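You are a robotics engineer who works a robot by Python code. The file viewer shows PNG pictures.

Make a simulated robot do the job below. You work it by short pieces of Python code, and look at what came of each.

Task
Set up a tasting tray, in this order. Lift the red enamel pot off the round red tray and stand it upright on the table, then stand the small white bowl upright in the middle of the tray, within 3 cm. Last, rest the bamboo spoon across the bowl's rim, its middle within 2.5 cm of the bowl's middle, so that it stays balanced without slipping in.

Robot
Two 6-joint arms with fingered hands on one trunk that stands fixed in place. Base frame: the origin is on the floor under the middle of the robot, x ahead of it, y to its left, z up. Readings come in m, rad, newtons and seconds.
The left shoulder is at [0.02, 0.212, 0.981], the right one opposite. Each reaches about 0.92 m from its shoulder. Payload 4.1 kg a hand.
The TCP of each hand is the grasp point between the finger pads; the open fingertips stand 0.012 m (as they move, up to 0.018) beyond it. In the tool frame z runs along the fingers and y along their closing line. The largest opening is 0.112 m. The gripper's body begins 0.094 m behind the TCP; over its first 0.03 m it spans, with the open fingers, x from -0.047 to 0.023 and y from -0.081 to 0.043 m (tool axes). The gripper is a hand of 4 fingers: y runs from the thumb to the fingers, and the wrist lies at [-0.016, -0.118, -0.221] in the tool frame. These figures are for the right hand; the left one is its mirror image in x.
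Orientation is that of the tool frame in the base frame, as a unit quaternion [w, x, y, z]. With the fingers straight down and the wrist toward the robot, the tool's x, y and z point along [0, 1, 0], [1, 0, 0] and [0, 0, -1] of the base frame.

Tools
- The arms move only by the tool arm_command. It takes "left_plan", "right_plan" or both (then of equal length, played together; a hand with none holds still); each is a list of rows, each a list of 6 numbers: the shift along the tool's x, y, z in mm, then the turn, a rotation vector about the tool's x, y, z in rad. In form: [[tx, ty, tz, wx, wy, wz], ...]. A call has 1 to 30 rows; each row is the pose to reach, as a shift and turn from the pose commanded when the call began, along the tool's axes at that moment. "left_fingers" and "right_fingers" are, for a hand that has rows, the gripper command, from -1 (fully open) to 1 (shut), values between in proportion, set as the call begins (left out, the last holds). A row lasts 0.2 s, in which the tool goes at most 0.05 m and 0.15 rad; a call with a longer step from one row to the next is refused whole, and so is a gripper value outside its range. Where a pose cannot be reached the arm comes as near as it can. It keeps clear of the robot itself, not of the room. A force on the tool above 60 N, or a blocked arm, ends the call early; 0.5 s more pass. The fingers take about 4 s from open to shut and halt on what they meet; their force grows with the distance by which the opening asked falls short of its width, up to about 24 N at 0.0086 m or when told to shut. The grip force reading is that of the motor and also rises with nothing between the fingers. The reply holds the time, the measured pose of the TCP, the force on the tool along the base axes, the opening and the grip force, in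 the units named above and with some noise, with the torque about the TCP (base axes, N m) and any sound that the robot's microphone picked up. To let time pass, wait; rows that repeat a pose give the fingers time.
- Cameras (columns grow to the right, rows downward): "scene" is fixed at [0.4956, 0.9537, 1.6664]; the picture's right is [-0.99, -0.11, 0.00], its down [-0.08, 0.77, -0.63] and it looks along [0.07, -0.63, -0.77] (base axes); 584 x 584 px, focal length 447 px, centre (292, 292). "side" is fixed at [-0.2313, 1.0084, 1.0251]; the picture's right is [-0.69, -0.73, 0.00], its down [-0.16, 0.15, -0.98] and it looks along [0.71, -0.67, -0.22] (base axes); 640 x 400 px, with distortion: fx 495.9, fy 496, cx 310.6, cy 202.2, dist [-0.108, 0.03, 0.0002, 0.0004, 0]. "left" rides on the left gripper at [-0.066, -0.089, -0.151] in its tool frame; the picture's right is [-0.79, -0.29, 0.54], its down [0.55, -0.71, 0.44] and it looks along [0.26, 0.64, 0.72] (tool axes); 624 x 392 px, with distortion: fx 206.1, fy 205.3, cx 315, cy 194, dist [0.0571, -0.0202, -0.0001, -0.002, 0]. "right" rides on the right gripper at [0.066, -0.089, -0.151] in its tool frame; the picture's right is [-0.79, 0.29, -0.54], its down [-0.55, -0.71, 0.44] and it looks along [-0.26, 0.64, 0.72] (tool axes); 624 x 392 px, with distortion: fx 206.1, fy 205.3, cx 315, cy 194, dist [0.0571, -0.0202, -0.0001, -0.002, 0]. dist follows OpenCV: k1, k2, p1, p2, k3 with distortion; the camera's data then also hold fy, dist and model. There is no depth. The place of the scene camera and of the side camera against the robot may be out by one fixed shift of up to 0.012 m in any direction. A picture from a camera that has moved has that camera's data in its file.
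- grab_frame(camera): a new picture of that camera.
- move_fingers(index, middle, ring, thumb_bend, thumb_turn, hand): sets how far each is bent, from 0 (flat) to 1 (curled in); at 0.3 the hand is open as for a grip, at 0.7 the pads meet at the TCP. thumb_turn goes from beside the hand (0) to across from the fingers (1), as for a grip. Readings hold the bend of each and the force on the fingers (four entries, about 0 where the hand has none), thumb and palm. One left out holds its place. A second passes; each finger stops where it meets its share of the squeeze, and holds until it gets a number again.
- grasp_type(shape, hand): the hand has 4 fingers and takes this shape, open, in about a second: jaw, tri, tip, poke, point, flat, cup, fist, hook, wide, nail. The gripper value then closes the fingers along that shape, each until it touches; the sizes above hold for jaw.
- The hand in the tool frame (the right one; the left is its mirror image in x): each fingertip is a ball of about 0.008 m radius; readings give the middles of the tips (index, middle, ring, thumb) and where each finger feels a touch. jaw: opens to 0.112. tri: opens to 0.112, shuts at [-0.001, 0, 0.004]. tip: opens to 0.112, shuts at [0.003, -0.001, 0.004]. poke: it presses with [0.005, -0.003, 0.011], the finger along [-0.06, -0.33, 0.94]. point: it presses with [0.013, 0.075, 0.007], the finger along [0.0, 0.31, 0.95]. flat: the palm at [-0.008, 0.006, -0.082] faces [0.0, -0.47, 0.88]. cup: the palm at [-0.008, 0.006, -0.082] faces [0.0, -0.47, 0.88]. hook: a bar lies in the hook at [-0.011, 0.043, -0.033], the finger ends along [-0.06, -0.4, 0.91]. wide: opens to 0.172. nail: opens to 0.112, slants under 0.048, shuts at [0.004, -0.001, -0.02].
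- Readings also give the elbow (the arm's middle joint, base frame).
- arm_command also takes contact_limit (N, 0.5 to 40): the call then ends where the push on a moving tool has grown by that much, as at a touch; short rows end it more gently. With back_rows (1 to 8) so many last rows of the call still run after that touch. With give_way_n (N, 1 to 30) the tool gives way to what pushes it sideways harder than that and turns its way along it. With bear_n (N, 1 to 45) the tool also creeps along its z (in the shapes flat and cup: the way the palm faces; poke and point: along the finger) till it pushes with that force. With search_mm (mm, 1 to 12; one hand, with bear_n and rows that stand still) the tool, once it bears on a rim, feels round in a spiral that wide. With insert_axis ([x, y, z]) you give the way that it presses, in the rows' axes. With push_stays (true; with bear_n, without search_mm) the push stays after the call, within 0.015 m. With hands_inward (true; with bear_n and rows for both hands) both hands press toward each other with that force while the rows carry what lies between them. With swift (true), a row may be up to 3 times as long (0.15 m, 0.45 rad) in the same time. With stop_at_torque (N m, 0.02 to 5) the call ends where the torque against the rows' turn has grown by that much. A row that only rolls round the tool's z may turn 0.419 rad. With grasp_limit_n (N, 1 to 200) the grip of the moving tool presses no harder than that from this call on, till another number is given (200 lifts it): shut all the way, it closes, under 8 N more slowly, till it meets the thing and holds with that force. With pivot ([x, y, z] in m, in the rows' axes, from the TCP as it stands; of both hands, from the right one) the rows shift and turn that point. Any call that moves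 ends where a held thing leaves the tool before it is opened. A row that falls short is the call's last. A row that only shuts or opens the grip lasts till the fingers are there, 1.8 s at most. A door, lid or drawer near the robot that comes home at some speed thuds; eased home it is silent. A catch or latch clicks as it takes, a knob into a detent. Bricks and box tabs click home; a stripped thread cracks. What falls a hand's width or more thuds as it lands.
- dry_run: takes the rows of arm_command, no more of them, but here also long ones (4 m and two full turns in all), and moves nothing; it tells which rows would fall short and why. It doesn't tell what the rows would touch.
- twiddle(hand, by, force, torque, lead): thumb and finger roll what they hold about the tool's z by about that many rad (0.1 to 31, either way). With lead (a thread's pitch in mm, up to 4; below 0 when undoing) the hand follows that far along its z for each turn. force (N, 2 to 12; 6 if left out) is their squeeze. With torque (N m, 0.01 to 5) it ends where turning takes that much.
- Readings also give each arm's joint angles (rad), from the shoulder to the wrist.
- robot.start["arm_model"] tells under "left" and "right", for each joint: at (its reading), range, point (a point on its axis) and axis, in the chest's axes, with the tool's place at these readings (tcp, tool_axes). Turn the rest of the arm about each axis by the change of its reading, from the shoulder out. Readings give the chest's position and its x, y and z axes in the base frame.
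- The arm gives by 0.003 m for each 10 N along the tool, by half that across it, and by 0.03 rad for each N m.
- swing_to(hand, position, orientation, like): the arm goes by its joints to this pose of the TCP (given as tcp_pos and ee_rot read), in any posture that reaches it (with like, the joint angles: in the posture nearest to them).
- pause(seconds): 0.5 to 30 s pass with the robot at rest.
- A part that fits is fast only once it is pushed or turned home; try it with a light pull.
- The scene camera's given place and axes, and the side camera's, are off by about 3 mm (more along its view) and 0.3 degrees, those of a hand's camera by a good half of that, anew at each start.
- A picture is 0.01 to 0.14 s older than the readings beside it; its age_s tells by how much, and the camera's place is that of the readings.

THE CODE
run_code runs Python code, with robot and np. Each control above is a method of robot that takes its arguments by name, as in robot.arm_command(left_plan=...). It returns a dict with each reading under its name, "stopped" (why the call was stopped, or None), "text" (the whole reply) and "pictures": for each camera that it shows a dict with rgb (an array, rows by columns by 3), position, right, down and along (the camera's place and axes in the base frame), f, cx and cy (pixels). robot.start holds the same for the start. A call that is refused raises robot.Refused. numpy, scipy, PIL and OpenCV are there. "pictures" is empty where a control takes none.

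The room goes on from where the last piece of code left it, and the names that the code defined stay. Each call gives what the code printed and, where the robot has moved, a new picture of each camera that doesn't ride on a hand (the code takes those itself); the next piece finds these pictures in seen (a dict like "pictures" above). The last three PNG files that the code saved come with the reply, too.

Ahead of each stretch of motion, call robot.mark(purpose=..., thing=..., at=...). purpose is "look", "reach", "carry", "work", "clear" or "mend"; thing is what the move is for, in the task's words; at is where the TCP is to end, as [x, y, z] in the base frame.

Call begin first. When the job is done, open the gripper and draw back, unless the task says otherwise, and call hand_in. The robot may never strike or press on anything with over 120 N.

Request:
begin()

```text
The code runs in /workdir/runs/start0.
clock: 0.0
left_tcp_pos: [0.3311, 0.5499, 0.9402]
left_ee_rot: [-0.001, 0.456, 0.89, -0.001]
left_contact_force: [0.4, 0.0, 0.0]
left_moment: [-0.03, 0.01, 0.01]
left_grip_width: 0.1116
left_finger_force: 0.0
left_shape: jaw
left_bend: [0.3, 0.3, 0.3, 0.3, 0.97]
left_finger forces: [0.0, 0.0, 0.0, 0.0, 0.0, 0.0]
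left_fingertips: [[-0.0124, 0.063, 0.0038], [0.0112, 0.0631, 0.0042], [0.0335, 0.0634, 0.0], [0.0002, -0.0634, 0.0032]]
left_joint angles: [0.84, -0.065, 0.0, 2.334, -1.861, 0.042, 1.525]
left_elbow: [0.0287, 0.3502, 1.3306]
right_tcp_pos: [0.3978, -0.5641, 1.0148]
right_ee_rot: [-0.001, 0.707, 0.707, 0.0]
right_contact_force: [0.5, -0.1, -0.1]
right_moment: [0.01, 0.02, -0.03]
right_grip_width: 0.1116
right_finger_force: 0.1
right_shape: jaw
right_bend: [0.3, 0.3, 0.3, 0.3, 0.97]
right_finger forces: [0.0, 0.0, 0.1, 0.0, 0.1, 0.1]
right_fingertips: [[0.0117, 0.0625, 0.0037], [-0.0107, 0.0645, 0.0037], [-0.0344, 0.0638, 0.0007], [-0.0005, -0.064, 0.0015]]
right_joint angles: [0.614, 0.119, 0.0, 1.539, 0.176, 0.777, -0.813]
right_elbow: [0.087, -0.3801, 1.3072]
chest position: [-0.0002, 0.0001, 0.9806]
chest axes: [[1.0, 0.0, 0.0], [0.0, 1.0, 0.0], [0.0, 0.0, 1.0]]
at 0 s; pictures: scene, side
```

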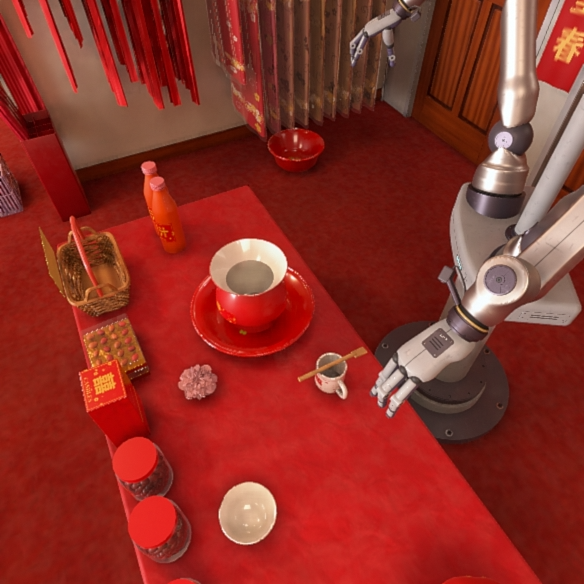

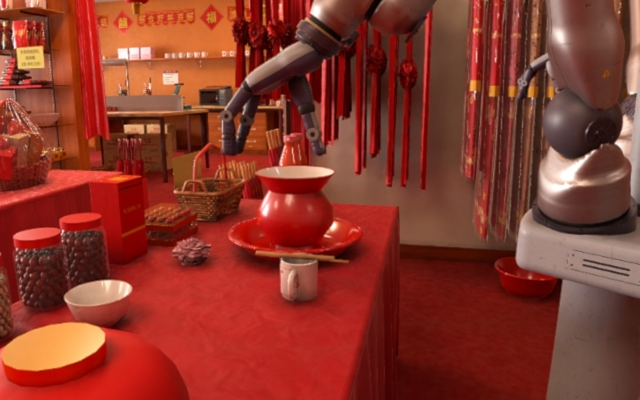

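```python
import cv2, json
from PIL import Image
print(robot.start.keys())
print(robot.start['arm_model'])
P={}
for c in ['scene','side','left','right']:
    r=robot.grab_frame(camera=c)
    p=r['pictures'][c]; P[c]=p
    print(c,{k:v for k,v in p.items() if k!='rgb'})
def crop(p,x0,y0,x1,y1,s,name):
    im=Image.fromarray(p['rgb']).crop((x0,y0,x1,y1)).resize((int((x1-x0)*s),int((y1-y0)*s)),Image.BICUBIC); im.save(name)
crop(P['scene'],170,220,390,430,5,'a.png')
crop(P['side'],200,140,400,320,5,'b.png')
crop(P['left'],0,0,624,392,2,'c.png')
```

```text
dict_keys(['stopped', 'text', 'clock', 'left_tcp_pos', 'left_ee_rot', 'left_contact_force', 'left_moment', 'left_grip_width', 'left_finger_force', 'left_shape', 'left_bend', 'left_finger forces', 'left_fingertips', 'left_joint angles', 'left_elbow', 'right_tcp_pos', 'right_ee_rot', 'right_contact_force', 'right_moment', 'right_grip_width', 'right_finger_force', 'right_shape', 'right_bend', 'right_finger forces', 'right_fingertips', 'right_joint angles', 'right_elbow', 'chest position', 'chest axes', 'pictures', 'arm_model'])
{'left': {'at': [0.8402, -0.06493, 0.0, 2.33263, -1.86052, 0.04189, 1.52594], 'range': [[-2.25147, 2.25147], [-1.46608, 2.05949], [0.0, 0.0], [0.03491, 2.56563], [-2.86234, 2.86234], [-2.00713, 2.00713], [-3.00197, 3.00197]], 'point': [[0.02, 0.1566, -0.1514], [0.02, 0.2119, 0.0], [0.0152, 0.2451, 0.1065], [0.0281, 0.3486, 0.348], [0.0896, 0.4029, 0.2965], [0.2263, 0.4947, 0.1814], [0.2604, 0.5192, 0.1254]], 'axis': [[0.0, 0.3429, 0.9394], [-0.7448, 0.6269, -0.2288], [0.0, 0.0, 0.0], [-0.7448, 0.6269, -0.2288], [-0.5117, -0.3164, 0.7988], [0.6233, 0.5033, 0.5986], [-0.4866, -0.3497, 0.8006]], 'slides': [False, False, False, False, False, False, False], 'tcp': [0.3313, 0.5499, -0.0403], 'tool_axes': [[-0.5837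, 0.812, -0.0001], [0.812, 0.5837, -0.0033], [-0.0026, -0.002, -1.0]]}, 'right': {'at': [0.61488, 0.11903, 0.0, 1.53973, 0.17663, 0.77702, -0.8135], 'range': [[-2.25147, 2.25147], [-1.46608, 2.05949], [0.0, 0.0], [0.03491, 2.56563], [-2.86234, 2.86234], [-2.00713, 2.00713], [-3.00197, 3.00197]], 'point': [[0.02, -0.1566, -0.1514], [0.02, -0.2119, 0.0], [0.0308, -0.2571, 0.1015], [0.0856, -0.3807, 0.3273], [0.1613, -0.4406, 0.3355], [0.2803, -0.5809, 0.2548], [0.3224, -0.5809, 0.1989]], 'axis': [[0.0, 0.3429, -0.9394], [0.5769, 0.7673, 0.2801], [0.0, 0.0, 0.0], [0.5769, 0.7673, 0.2801], [0.8137, -0.5097, -0.2796], [0.5805, 0.6869, 0.4371], [0.6017, -0.0002, -0.7987]], 'slides': [False, False, False, False, False, False, False], 'tcp': [0.3985, -0.5645, 0.0334], 'tool_axes': [[0.0002, 1.0, -0.0001], [1.0, -0.0002, -0.0001], [-0.0001, -0.0001, -1.0]]}}
scene {'position': array([0.4956, 0.9537, 1.6664]), 'right': array([-0.9941, -0.1089,  0.    ]), 'down': array([-0.0842,  0.7684, -0.6344]), 'along': array([ 0.0691, -0.6306, -0.773 ]), 'f': 447.2, 'cx': 292.0, 'cy': 292.0, 'age_s': 0.095}
side {'position': array([-0.2313,  1.0084,  1.0251]), 'right': array([-0.6859, -0.7277,  0.    ]), 'down': array([-0.1593,  0.1502, -0.9757]), 'along': array([ 0.71  , -0.6693, -0.2189]), 'f': 495.9, 'cx': 310.6, 'cy': 202.2, 'fy': 496.0, 'dist': array([-0.108 ,  0.03  ,  0.0002,  0.0004,  0.    ]), 'model': 'radial', 'age_s': 0.073}
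left {'position': array([0.298 , 0.4449, 1.0922]), 'right': array([ 0.2286, -0.8118, -0.5373]), 'down': array([-0.9002,  0.0339, -0.4341]), 'along': array([ 0.3706,  0.5828, -0.7231]), 'f': 206.1, 'cx': 315.0, 'cy': 194.0, 'fy': 205.3, 'dist': array([ 0.0571, -0.0202, -0.0001, -0.002 ,  0.    ]), 'model': 'radial', 'age_s': 0.025}
right {'position': array([ 0.3093, -0.4973,  1.1662]), 'right': array([ 0.2873, -0.7921,  0.5385]), 'down': array([-0.7104, -0.5533, -0.4348]), 'along': array([ 0.6425, -0.2577, -0.7217]), 'f': 206.1, 'cx': 315.0, 'cy': 194.0, 'fy': 205.3, 'dist': array([ 0.0571, -0.0202, -0.0001, -0.002 ,  0.    ]), 'model': 'radial', 'age_s': 0.017}
at 0 s; pictures: a.png, b.png, c.png
```

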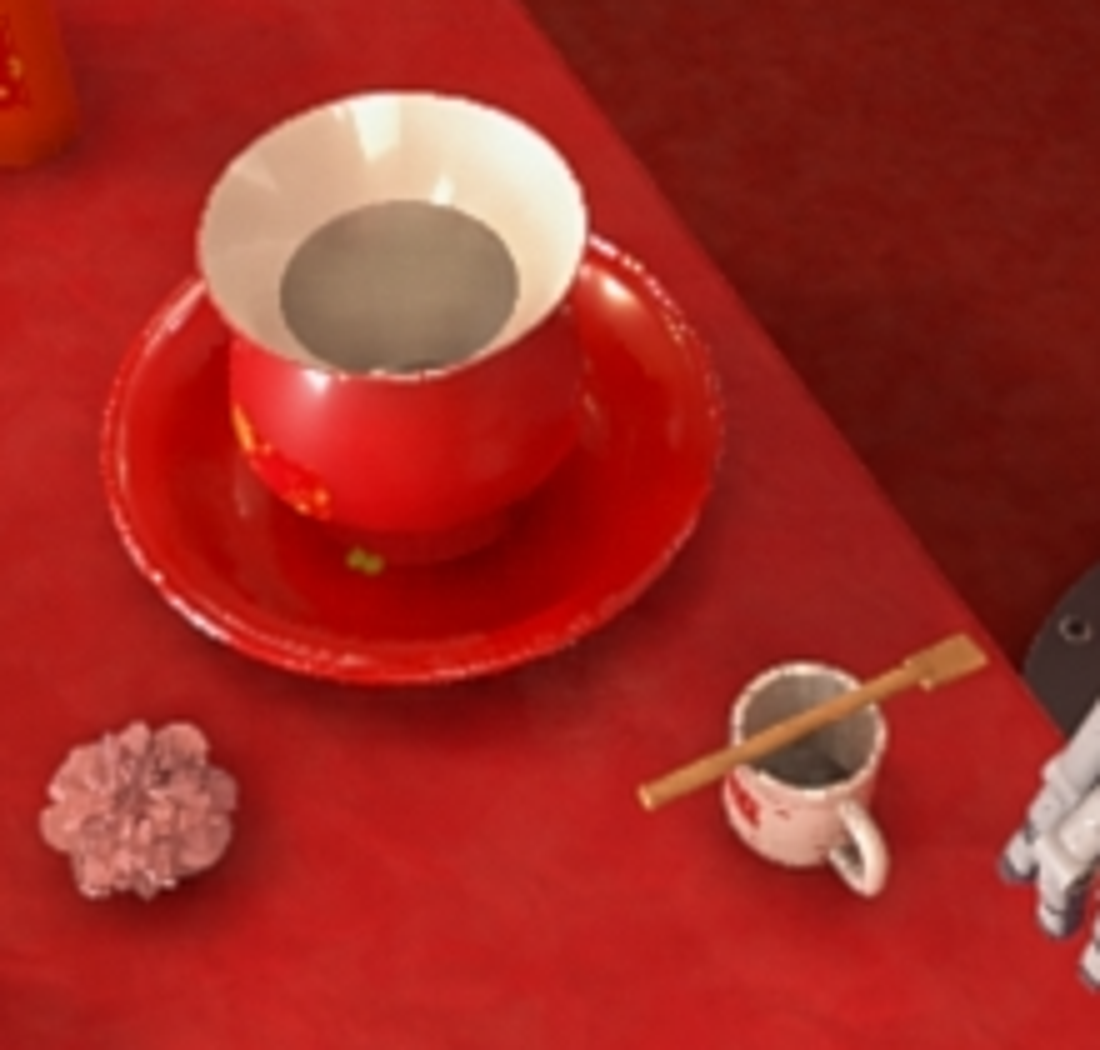

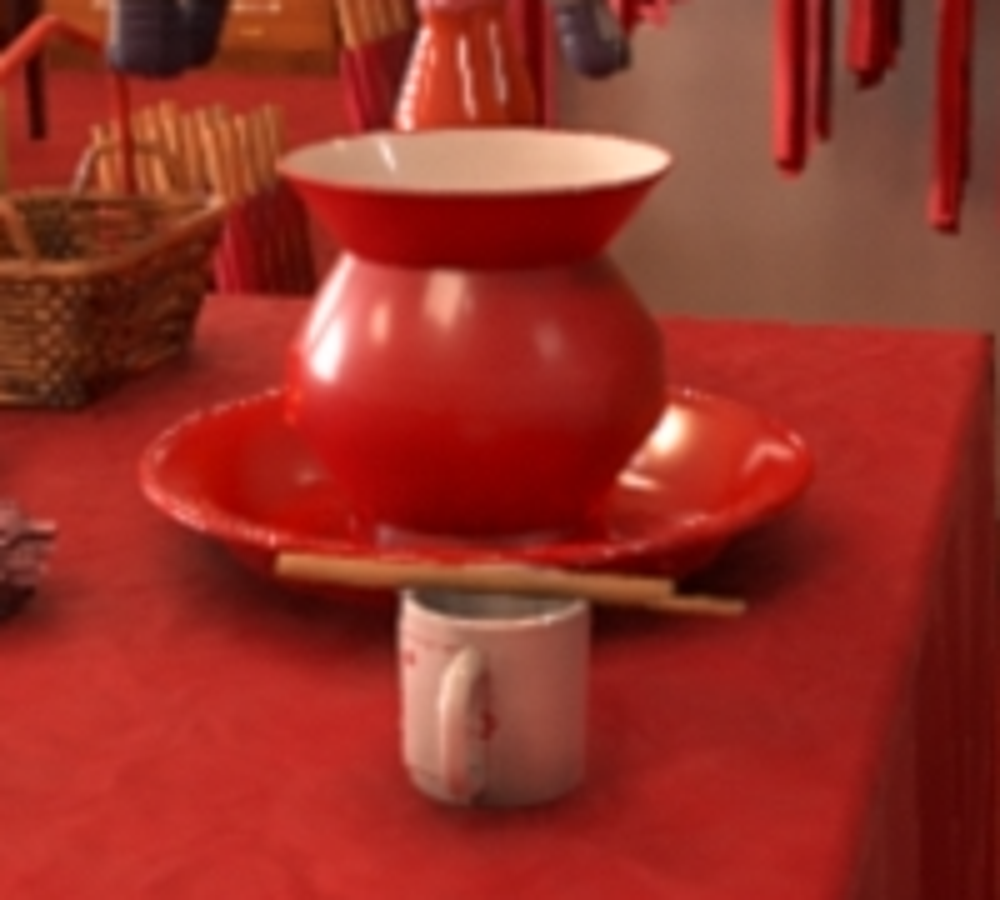

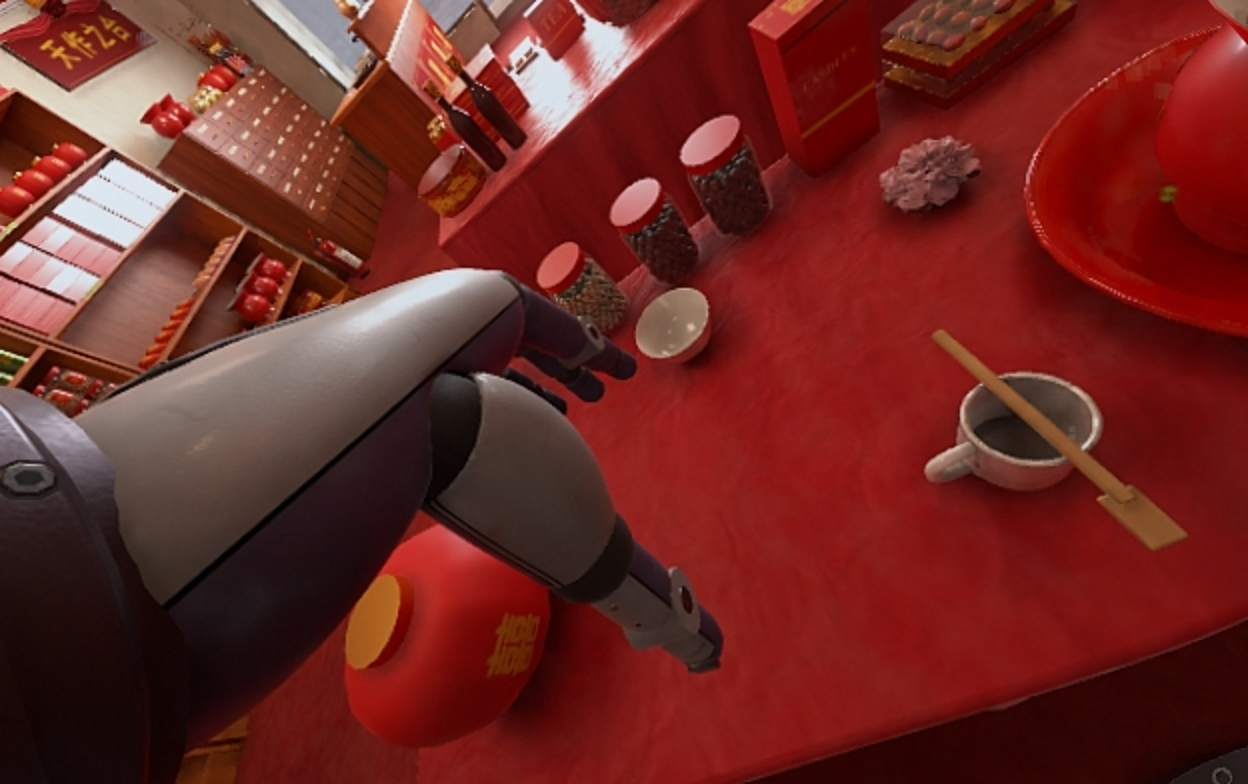

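```python
from scipy.optimize import least_squares
from scipy.spatial.transform import Rotation as Rot
np.set_printoptions(precision=4,suppress=True)
def KD(p):
    K=np.array([[p['f'],0,p['cx']],[0,p.get('fy',p['f']),p['cy']],[0,0,1.]])
    D=np.array(p.get('dist',np.zeros(5)),float)
    return K,D
def RC(p): return np.array([p['right'],p['down'],p['along']],float)
def proj(p,X):
    X=np.atleast_2d(X); K,D=KD(p)
    Xc=(X-p['position'])@RC(p).T
    uv,_=cv2.projectPoints(Xc.reshape(-1,1,3).astype(float),np.zeros(3),np.zeros(3),K,D)
    return uv.reshape(-1,2)
def ray(p,uv):
    K,D=KD(p)
    n=cv2.undistortPointsIter(np.array(uv,float).reshape(-1,1,2),K,D,None,None,(cv2.TERM_CRITERIA_COUNT|cv2.TERM_CRITERIA_EPS,100,1e-9)).reshape(-1,2)
    d=np.c_[n,np.ones(len(n))]@RC(p)
    return d/np.linalg.norm(d,axis=1,keepdims=True)
def onz(p,uv,z):
    d=ray(p,uv); t=(z-p['position'][2])/d[:,2]
    return p['position']+d*t[:,None]
def tri(obs):
    A=np.zeros((3,3));b=np.zeros(3)
    for p,uv in obs:
        d=ray(p,uv)[0];M=np.eye(3)-np.outer(d,d);A+=M;b+=M@p['position']
    X=np.linalg.solve(A,b)
    return X,[np.round(proj(p,X)[0]-uv,1) for p,uv in obs]
A=lambda u,v:np.array([170+u/5,220+v/5]); B=lambda u,v:np.array([200+u/5,140+v/5]); C=lambda u,v:np.array([u/2,v/2])
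S,Sd,L=P['scene'],P['side'],P['left']
print('handle end',tri([(S,A(645,797)),(Sd,B(280,566)),(L,C(938,335))]))
print('blade end',tri([(S,A(977,648)),(Sd,B(742,607)),(L,C(1170,542))]))
print('blade end',tri([(S,A(977,648)),(Sd,B(742,607))]))
print('handle end',tri([(S,A(645,797)),(Sd,B(280,566))]))
print('pot top',tri([(S,A(393,233)),(Sd,B(476,160))]))
print('mug top',tri([(S,A(808,730)),(Sd,B(496,598)),(L,C(1031,420))]))
print('bowl top',tri([(S,np.array([247.5,513])),(Sd,np.array([98,293])),(L,C(672,323))]))
crop(P['scene'],190,460,310,570,8,'a.png')
crop(P['side'],50,260,150,340,10,'b.png')
crop(P['right'],0,0,624,392,2,'c.png')
```

```text
handle end (array([0.5346, 0.4384, 0.7072]), [array([0.3, 0.1]), array([-0.4, -0. ]), array([ 0.6, -0.2])])
blade end (array([0.3785, 0.3359, 0.7055]), [array([-0.3, -0. ]), array([-0.8, -0.2]), array([1.6, 2. ])])
blade end (array([0.3773, 0.3352, 0.7051]), [array([ 0.1, -0.1]), array([-0.2,  0.1])])
handle end (array([0.5351, 0.4375, 0.7067]), [array([ 0.1, -0.1]), array([-0.1,  0.1])])
pot top (array([0.6892, 0.1955, 0.8264]), [array([ 0.3, -0.5]), array([-0.5,  0.3])])
mug top (array([0.4591, 0.3887, 0.7007]), [array([ 0.2, -0.2]), array([-0.1,  0.2]), array([-0.2, -0.3])])
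bowl top (array([0.6104, 0.7337, 0.6796]), [array([ 0.2, -1. ]), array([-0.6,  0.6]), array([-0.2, -0.1])])
at 0 s; pictures: a.png, b.png, c.png
```

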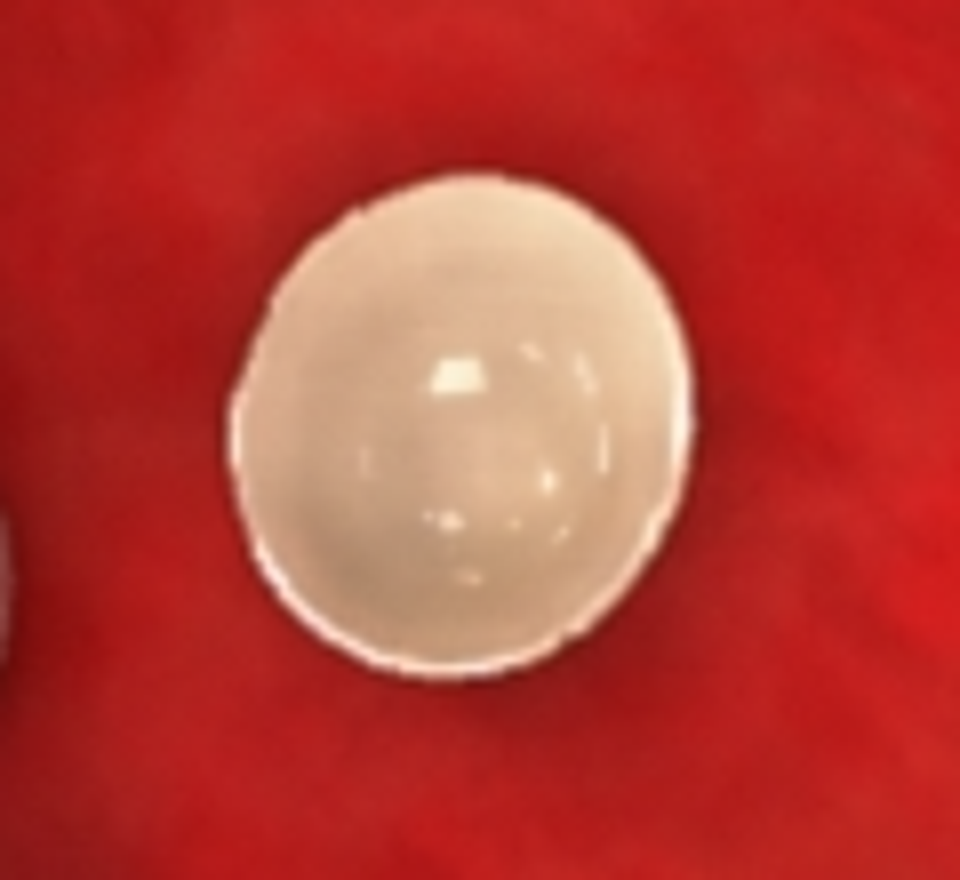

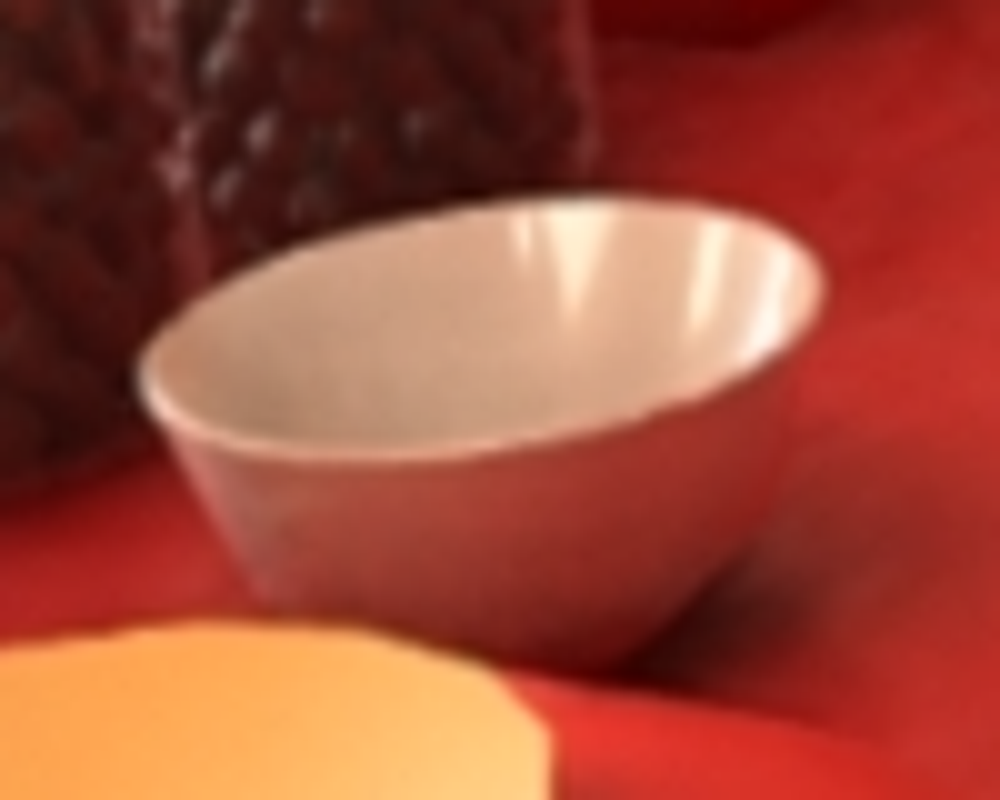

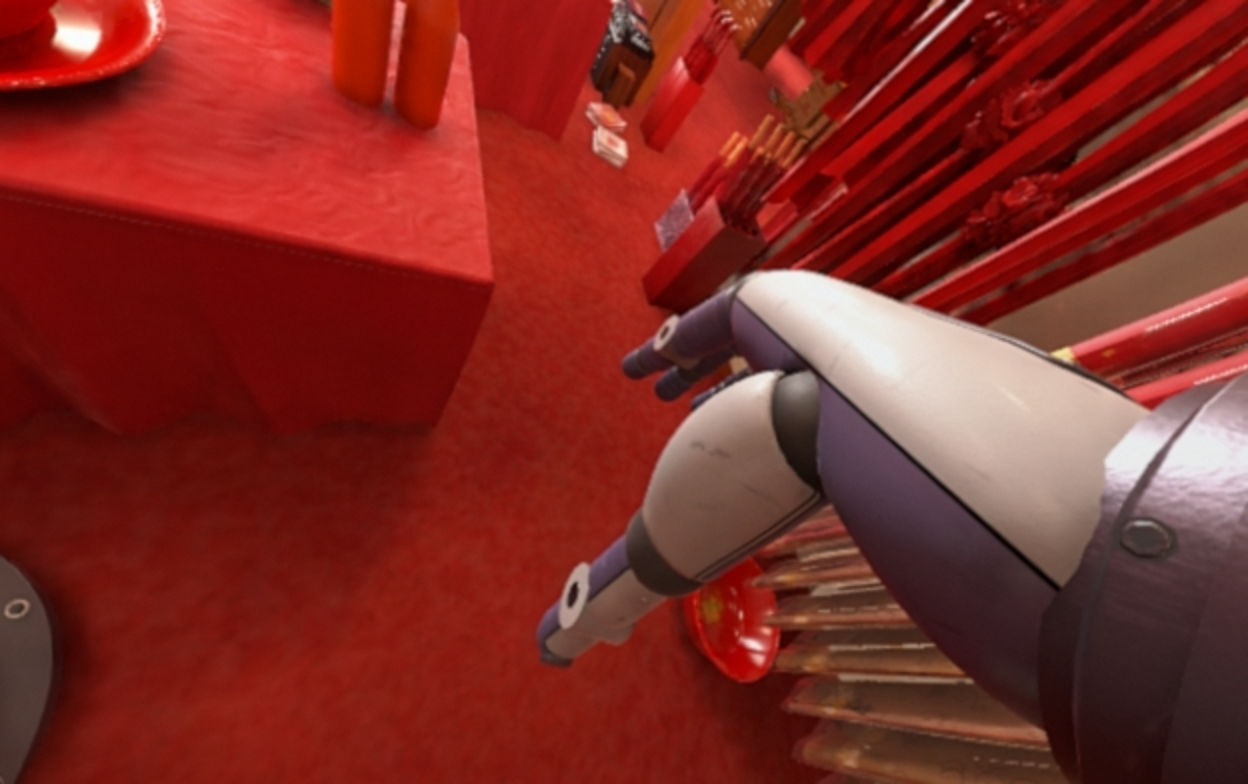

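```python
Rr=P['right']
def circ(c,r,n=180):
    t=np.linspace(0,2*np.pi,n,endpoint=False); return np.c_[c[0]+r*np.cos(t),c[1]+r*np.sin(t),np.full(n,c[2])]
def fitc(obs,x0):
    def res(x):
        o=[]
        for p,pts in obs:
            uv=proj(p,circ(x[:3],x[3],1440))
            for q in pts: o.append(np.min(np.linalg.norm(uv-q,axis=1))*(1 if cv2.pointPolygonTest(uv.astype(np.float32),(float(q[0]),float(q[1])),False)>0 else -1))
        return np.array(o)
    s=least_squares(res,x0,diff_step=1e-3,x_scale=0.01); return s.x,np.abs(s.fun).mean()
A2=lambda u,v:np.array([190+u/8,460+v/8]); B2=lambda u,v:np.array([50+u/10,260+v/10])
pot=fitc([(S,[A(*q) for q in [(198,245),(400,92),(587,225),(385,378),(250,140),(540,140),(250,338),(530,330)]]),(Sd,[B(*q) for q in [(279,165),(673,157),(476,128),(476,194)]])],[.689,.195,.826,.095]);print('pot',pot)
tray=fitc([(S,[A(*q) for q in [(101,450),(722,420),(400,685),(150,580),(650,640-10),(250,658),(160,310),(660,290),(550,662)]]),(Sd,[B(*q) for q in [(138,475),(815,462),(200,410),(740,400),(230,540)]]),(L,[C(*q) for q in [(1025,195),(1060,120),(1130,62),(1070,275),(1150,315),(1240,335)]]),(Rr,[C(*q) for q in [(165,20),(130,68),(50,88)]])],[.689,.195,.66,.17]);print('tray',tray)
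bowl=fitc([(S,[A2(*q) for q in [(226,430),(475,173),(695,400),(445,682),(300,260),(630,240),(280,595),(620,595)]]),(Sd,[B2(*q) for q in [(138,378),(825,280),(580,192),(370,465),(300,245),(650,413)]]),(L,[C(*q) for q in [(635,335),(710,310),(685,287),(660,360)]])],[.61,.733,.68,.058]);print('bowl',bowl)
mug=fitc([(S,[A(*q) for q in [(731,730),(886,725),(808,661),(805,797)]]),(Sd,[B(*q) for q in [(400,597),(592,600),(500,627)]]),(L,[C(*q) for q in [(959,410),(1103,425),(1030,372),(1030,467)]])],[.459,.389,.70,.038]);print('mug',mug)
print('table corner',tri([(S,np.array([247.5,185.5])),(Sd,B(992,335)),(Rr,C(493,284))]))
print('table corner',tri([(S,np.array([247.5,185.5])),(Sd,B(992,335))]))
print('green',tri([(S,A(365,560)),(L,C(1168,194))]))
```

```text
pot (array([0.6905, 0.1936, 0.8274, 0.099 ]), np.float64(0.2752575174279557))
tray (array([0.6883, 0.1967, 0.6724, 0.1745]), np.float64(1.0241207661817358))
bowl (array([0.6096, 0.7333, 0.6823, 0.0589]), np.float64(0.4637572071518754))
mug (array([0.4588, 0.3912, 0.7038, 0.0376]), np.float64(0.5053410383515528))
table corner (array([ 0.8102, -0.4004,  0.6201]), [array([ 0.6, -0.5]), array([-1. ,  0.1]), array([0. , 0.4])])
table corner (array([ 0.8114, -0.4039,  0.618 ]), [array([ 0.5, -0.7]), array([-0.7,  0.5])])
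green (array([0.7082, 0.2679, 0.6313]), [array([0. , 0.1]), array([ 0.2, -0.1])])
at 0 s; pictures: none, as the robot has not moved
```

```python
def ortho(p,z,xr,yr,res,name,grid=0.1):
    # picture: up = +x, left = +y
    xs=np.arange(xr[1],xr[0],-res); ys=np.arange(yr[1],yr[0],-res)
    X,Y=np.meshgrid(xs,ys,indexing='ij')
    W=np.c_[X.ravel(),Y.ravel(),np.full(X.size,z)]
    K,D=KD(p); Xc=(W-p['position'])@RC(p).T
    x=Xc[:,0]/Xc[:,2];y=Xc[:,1]/Xc[:,2];r2=x*x+y*y;k=1+D[0]*r2+D[1]*r2**2
    u=K[0,0]*(x*k+2*D[2]*x*y+D[3]*(r2+2*x*x))+K[0,2]; v=K[1,1]*(y*k+D[2]*(r2+2*y*y)+2*D[3]*x*y)+K[1,2]
    u[(Xc[:,2]<=0)|(r2>4)]=-10
    im=cv2.remap(p['rgb'],u.reshape(X.shape).astype(np.float32)-.5,v.reshape(X.shape).astype(np.float32)-.5,cv2.INTER_CUBIC).copy()
    if grid:
        for g in np.arange(np.ceil(xr[0]/grid)*grid,xr[1],grid):
            i=int(round((xr[1]-g)/res)); im[min(i,len(xs)-1),::3]=(0,255,255); cv2.putText(im,'x%.2f'%g,(2,i-2),0,.45,(0,255,255),1)
        for g in np.arange(np.ceil(yr[0]/grid)*grid,yr[1],grid):
            j=int(round((yr[1]-g)/res)); im[::3,min(j,len(ys)-1)]=(0,255,255); cv2.putText(im,'y%.2f'%g,(j+2,12),0,.45,(0,255,255),1)
    Image.fromarray(im).save(name); return im
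ortho(S,0.62,(0.1,1.3),(-0.5,1.1),0.00125,'a.png')
# profile in side view: intersect rays with vertical plane through the axis
def prof(p,uv,c):
    d=ray(p,uv)[0]; o=p['position']; t=((np.array(c[:2])-o[:2])@d[:2])/(d[:2]@d[:2]); X=o+d*t
    return round(float(np.linalg.norm(X[:2]-c[:2])),4),round(float(X[2]),4)
pc=pot[0]
for q in [(279,165),(673,157),(315,212),(640,207),(346,252),(606,252),(315,300),(640,298),(287,380),(666,375),(305,450),(642,450),(345,505),(605,500),(355,520),(603,525)]:
    print(q,prof(Sd,B(*q),pc))
for q in [(138,378),(825,280),(200,490),(790,430),(260,590),(740,550),(630,660)]:
    print('bowl',q,prof(Sd,B2(*q),bowl[0]))
print('mug bottom',onz(Sd,[B(405,770),B(585,775),B(500,808)],0.62))
def overlay(p,curves,box,s,name):
    x0,y0,x1,y1=box
    im=np.array(Image.fromarray(p['rgb']).crop(box).resize((int((x1-x0)*s),int((y1-y0)*s)),Image.BICUBIC))
    for cv in curves:
        for u,v in (proj(p,cv)-[x0,y0])*s:
            if abs(u)<1e4 and abs(v)<1e4: cv2.circle(im,(int(u),int(v)),1 if len(np.atleast_2d(cv))>8 else 3,(0,255,255),-1)
    Image.fromarray(im).save(name)
cs=[circ(k[0][:3],k[0][3],90) for k in (pot,tray,bowl,mug)]
overlay(S,cs,(170,220,390,430),5,'b.png');overlay(Sd,cs,(200,140,400,320),5,'c.png')
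```

```text
(279, 165) (0.0977, 0.8262)
(673, 157) (0.0994, 0.8292)
(315, 212) (0.0803, 0.8018)
(640, 207) (0.0831, 0.8034)
(346, 252) (0.0651, 0.7809)
(606, 252) (0.0662, 0.7801)
(315, 300) (0.0812, 0.7567)
(640, 298) (0.0835, 0.7567)
(287, 380) (0.0963, 0.7157)
(666, 375) (0.097, 0.7169)
(305, 450) (0.088, 0.6784)
(642, 450) (0.0851, 0.6768)
(345, 505) (0.0681, 0.6481)
(605, 500) (0.0663, 0.6495)
(355, 520) (0.0631, 0.6398)
(603, 525) (0.0653, 0.6359)
bowl (138, 378) (0.0563, 0.6826)
bowl (825, 280) (0.06, 0.6823)
bowl (200, 490) (0.0488, 0.66)
bowl (790, 430) (0.0514, 0.6542)
bowl (260, 590) (0.0412, 0.6392)
bowl (740, 550) (0.0405, 0.632)
bowl (630, 660) (0.0194, 0.6135)
mug bottom [[0.499  0.4033 0.62  ]
 [0.4449 0.3531 0.62  ]
 [0.4444 0.4002 0.62  ]]
at 0 s; pictures: a.png, b.png, c.png
```

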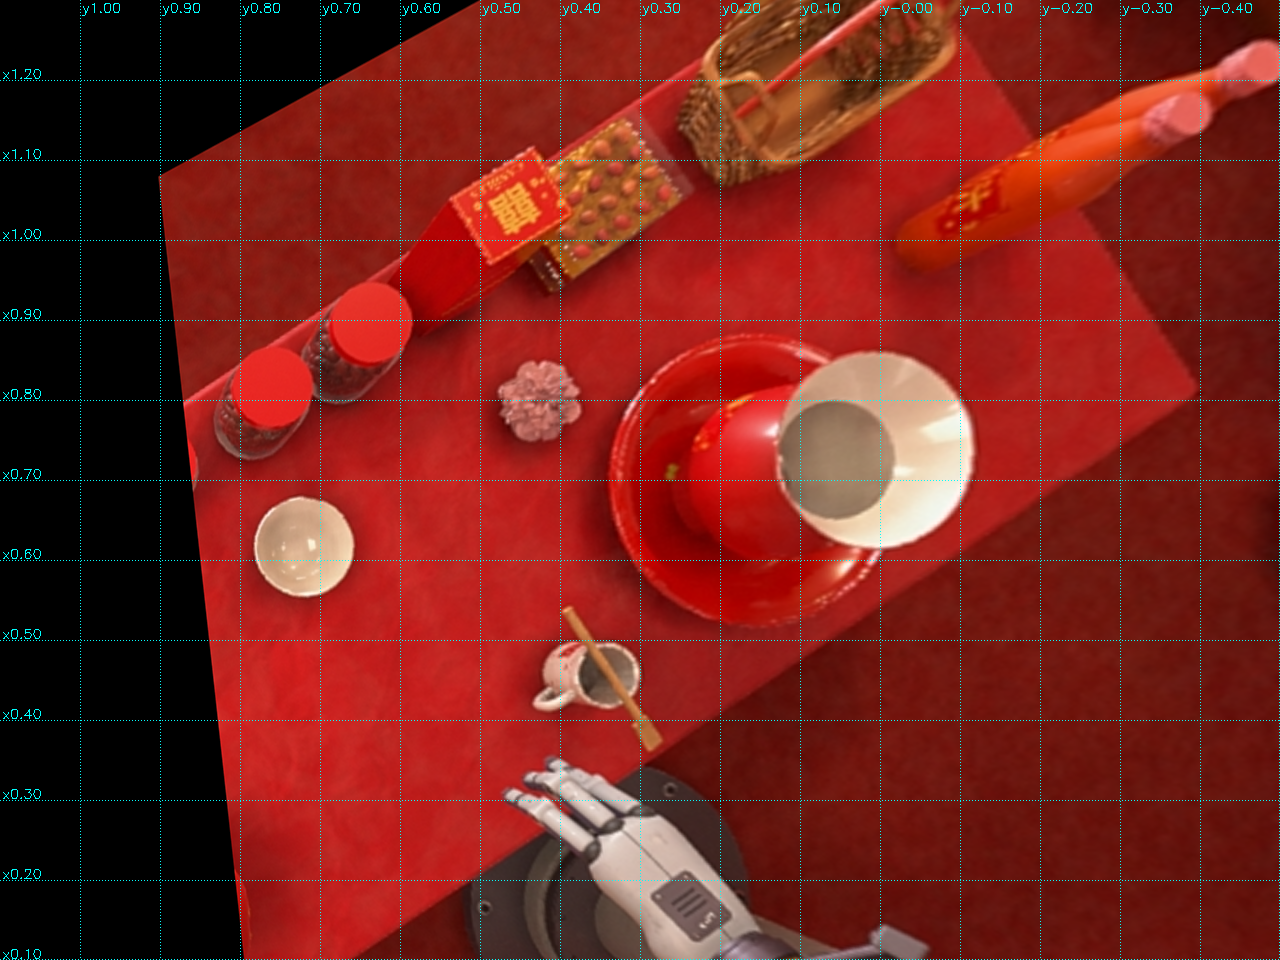

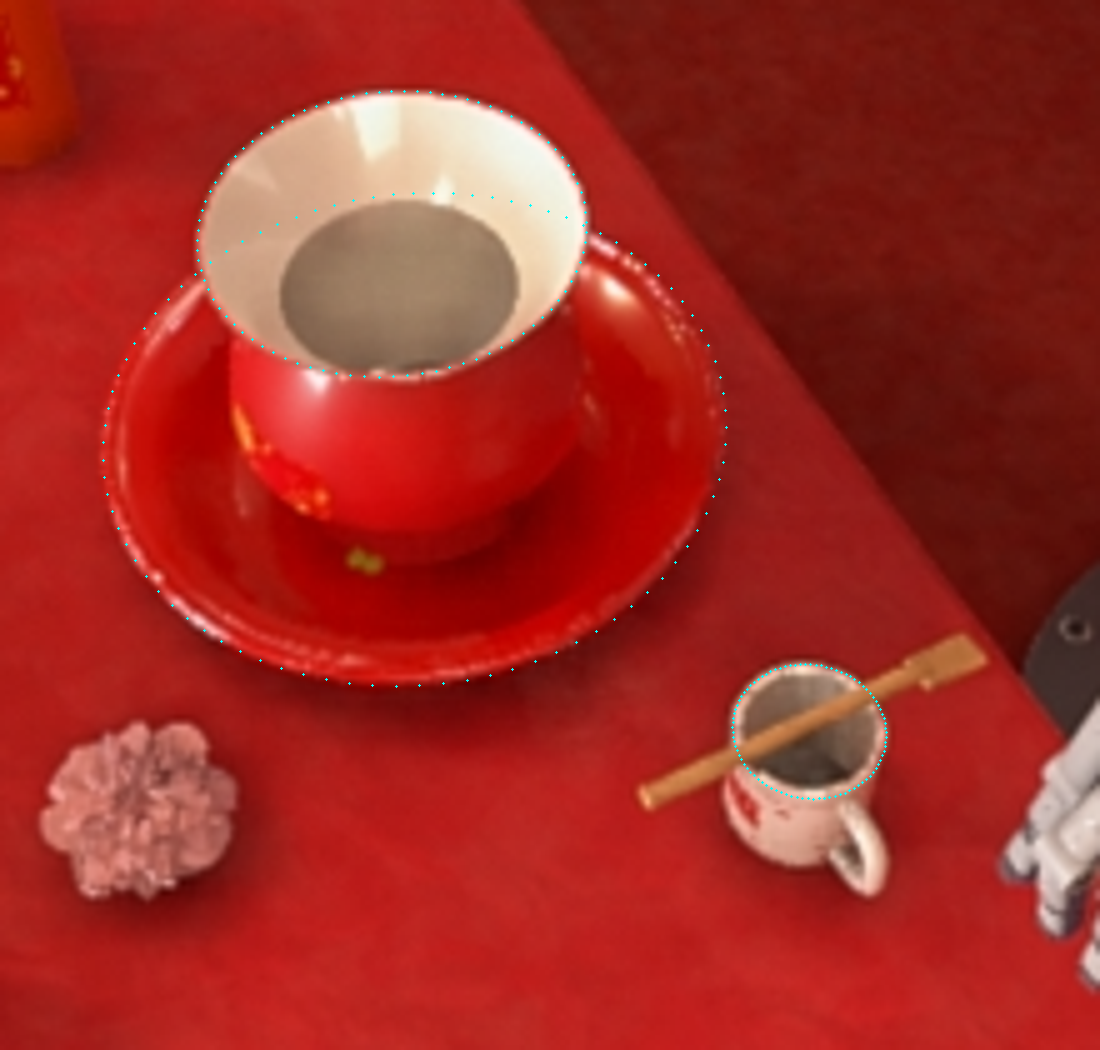

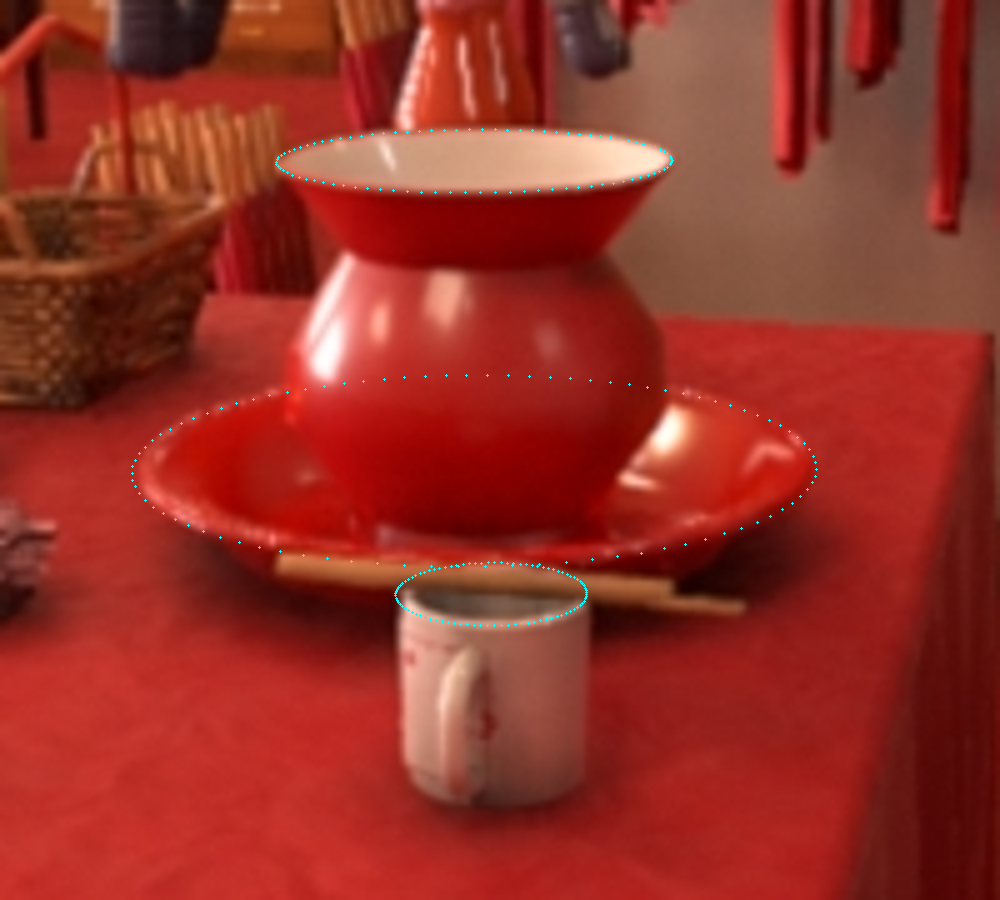

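```python
st=robot.start
def Rq(q): return Rot.from_quat([q[1],q[2],q[3],q[0]]).as_matrix()
def pose(s,h): return np.array(s[h+'_tcp_pos']),Rq(s[h+'_ee_rot'])
def tips(s,h):
    p,R=pose(s,h); return p+np.array(s[h+'_fingertips'])@R.T
overlay(S,[tips(st,'left')],(350,260,530,440),5,'a.png');overlay(Sd,[tips(st,'left')],(200,0,400,180),5,'b.png');overlay(S,[tips(st,'right')],(330,0,440,90),9,'c.png')
AM=st['arm_model'];CH=np.array(st['chest position'])
def fk(h,q,full=False):
    m=AM[h];R=np.eye(3);t=np.zeros(3);pts=[]
    for i in range(7):
        a=np.array(m['axis'][i]);pt=np.array(m['point'][i])
        pts.append(R@pt+t+CH)
        if np.linalg.norm(a)<.5: continue
        Ri=Rot.from_rotvec(a/np.linalg.norm(a)*(q[i]-m['at'][i])).as_matrix()
        t=t+R@(pt-Ri@pt);R=R@Ri
    p=R@np.array(m['tcp'])+t+CH;Rt=R@np.array(m['tool_axes']).T
    return (p,Rt,pts) if full else (p,Rt)
IDX=[0,1,3,4,5,6]
def ik(h,p,R,q0):
    rg=np.array(AM[h]['range'])[IDX]
    def ex(x):
        q=np.zeros(7);q[IDX]=x;return q
    def res(x):
        pp,RR=fk(h,ex(x)); return np.r_[pp-p,0.3*Rot.from_matrix(RR@R.T).as_rotvec()]
    s=least_squares(res,np.clip(np.array(q0)[IDX],rg[:,0]+1e-4,rg[:,1]-1e-4),bounds=(rg[:,0],rg[:,1]))
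    return ex(s.x),np.linalg.norm(s.fun)
def rimpose(h,c,yaw,phi,tilt=33,r=0.080,dz=-0.024,back=0):
    # c = centre of rim circle
    yaw,phi,tilt=np.radians([yaw,phi,tilt])
    f=np.array([np.cos(yaw),np.sin(yaw),0]);l=np.array([-f[1],f[0],0]);o=l if h=='left' else -l;u=np.array([0,0,1.])
    y=-o*np.cos(tilt)+u*np.sin(tilt); z0=-o*np.sin(tilt)-u*np.cos(tilt)
    z=z0*np.cos(phi)+f*np.sin(phi); R=np.c_[np.cross(y,z),y,z]
    return np.array(c[:3])+o*r+u*dz-z0*back,R
for phi in (15,25,35):
  for c,yaw in (([.69,.195,.827],4),([.69,.195,.92],4),([.755,-.10,.92],-2),([.755,-.10,.82],-2)):
    for h in ('left','right'):
        p,R=rimpose(h,c,yaw,phi);q,e=ik(h,p,R,st[h+'_joint angles']);print(phi,c,h,q.round(2),round(e,4),fk(h,q,True)[2][3].round(2))
```

```text
15 [0.69, 0.195, 0.827] left [ 0.49  1.41  0.    0.39 -2.24 -1.53  0.94] 0.0019 [0.35 0.38 0.94]
15 [0.69, 0.195, 0.827] right [-0.18  1.61  0.    0.05  0.89  1.22 -1.71] 0.0037 [ 0.38 -0.13  0.95]
15 [0.69, 0.195, 0.92] left [ 0.45  1.28  0.    0.39 -2.23 -1.58  1.07] 0.0005 [0.35 0.39 0.99]
15 [0.69, 0.195, 0.92] right [-0.23  1.48  0.    0.06  0.85  1.26 -1.58] 0.0023 [ 0.38 -0.13  1.01]
15 [0.755, -0.1, 0.92] left [ 0.02  1.43  0.    0.41 -2.17 -1.19  1.15] 0.0278 [0.39 0.22 0.99]
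15 [0.755, -0.1, 0.92] right [ 0.17  1.34  0.    0.05  0.89  1.49 -1.7 ] 0.0402 [ 0.38 -0.29  1.01]
15 [0.755, -0.1, 0.82] left [ 0.06  1.57  0.    0.42 -2.13 -1.14  1.  ] 0.0295 [0.39 0.22 0.94]
15 [0.755, -0.1, 0.82] right [ 0.22  1.47  0.    0.05  0.9   1.44 -1.84] 0.042 [ 0.38 -0.29  0.95]
25 [0.69, 0.195, 0.827] left [ 0.5   1.14  0.    1.06 -2.07 -1.23  0.47] 0.0 [0.33 0.41 1.04]
25 [0.69, 0.195, 0.827] right [-0.17  1.37  0.    0.65  1.12  0.91 -2.19] 0.0 [ 0.39 -0.16  1.04]
25 [0.69, 0.195, 0.92] left [ 0.45  0.99  0.    1.09 -2.09 -1.26  0.61] 0.0 [0.32 0.41 1.09]
25 [0.69, 0.195, 0.92] right [-0.23  1.22  0.    0.69  1.04  0.92 -2.03] 0.0 [ 0.37 -0.17  1.1 ]
25 [0.755, -0.1, 0.92] left [ 0.01  1.37  0.    0.58 -2.08 -1.06  0.93] 0.0 [0.39 0.23 1.01]
25 [0.755, -0.1, 0.92] right [ 0.18  1.35  0.    0.05  0.92  1.42 -1.81] 0.0112 [ 0.38 -0.29  1.  ]
25 [0.755, -0.1, 0.82] left [ 0.06  1.58  0.    0.42 -2.06 -1.07  0.85] 0.001 [0.39 0.22 0.93]
25 [0.755, -0.1, 0.82] right [ 0.23  1.49  0.    0.04  0.95  1.37 -1.95] 0.0141 [ 0.38 -0.29  0.95]
35 [0.69, 0.195, 0.827] left [ 0.49  1.05  0.    1.36 -1.84 -1.11  0.11] 0.0 [0.32 0.42 1.07]
35 [0.69, 0.195, 0.827] right [-0.16  1.3   0.    0.89  1.4   0.77 -2.61] 0.0 [ 0.38 -0.18  1.06]
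35 [0.69, 0.195, 0.92] left [ 0.45  0.89  0.    1.39 -1.88 -1.11  0.26] 0.0 [0.3  0.41 1.13]
35 [0.69, 0.195, 0.92] right [-0.22  1.13  0.    0.94  1.3   0.75 -2.43] 0.0 [ 0.36 -0.18  1.13]
35 [0.755, -0.1, 0.92] left [-0.03  1.17  0.    1.13 -1.68 -0.83  0.36] 0.0 [0.38 0.24 1.09]
35 [0.755, -0.1, 0.92] right [ 0.2   1.14  0.    0.55  1.06  1.16 -2.2 ] 0.0 [ 0.37 -0.32  1.07]
35 [0.755, -0.1, 0.82] left [ 0.01  1.34  0.    1.07 -1.61 -0.85  0.2 ] 0.0 [0.39 0.23 1.03]
35 [0.755, -0.1, 0.82] right [ 0.25  1.33  0.    0.47  1.1   1.16 -2.32] 0.0 [ 0.38 -0.32  1.  ]
at 0 s; pictures: a.png, b.png, c.png
```

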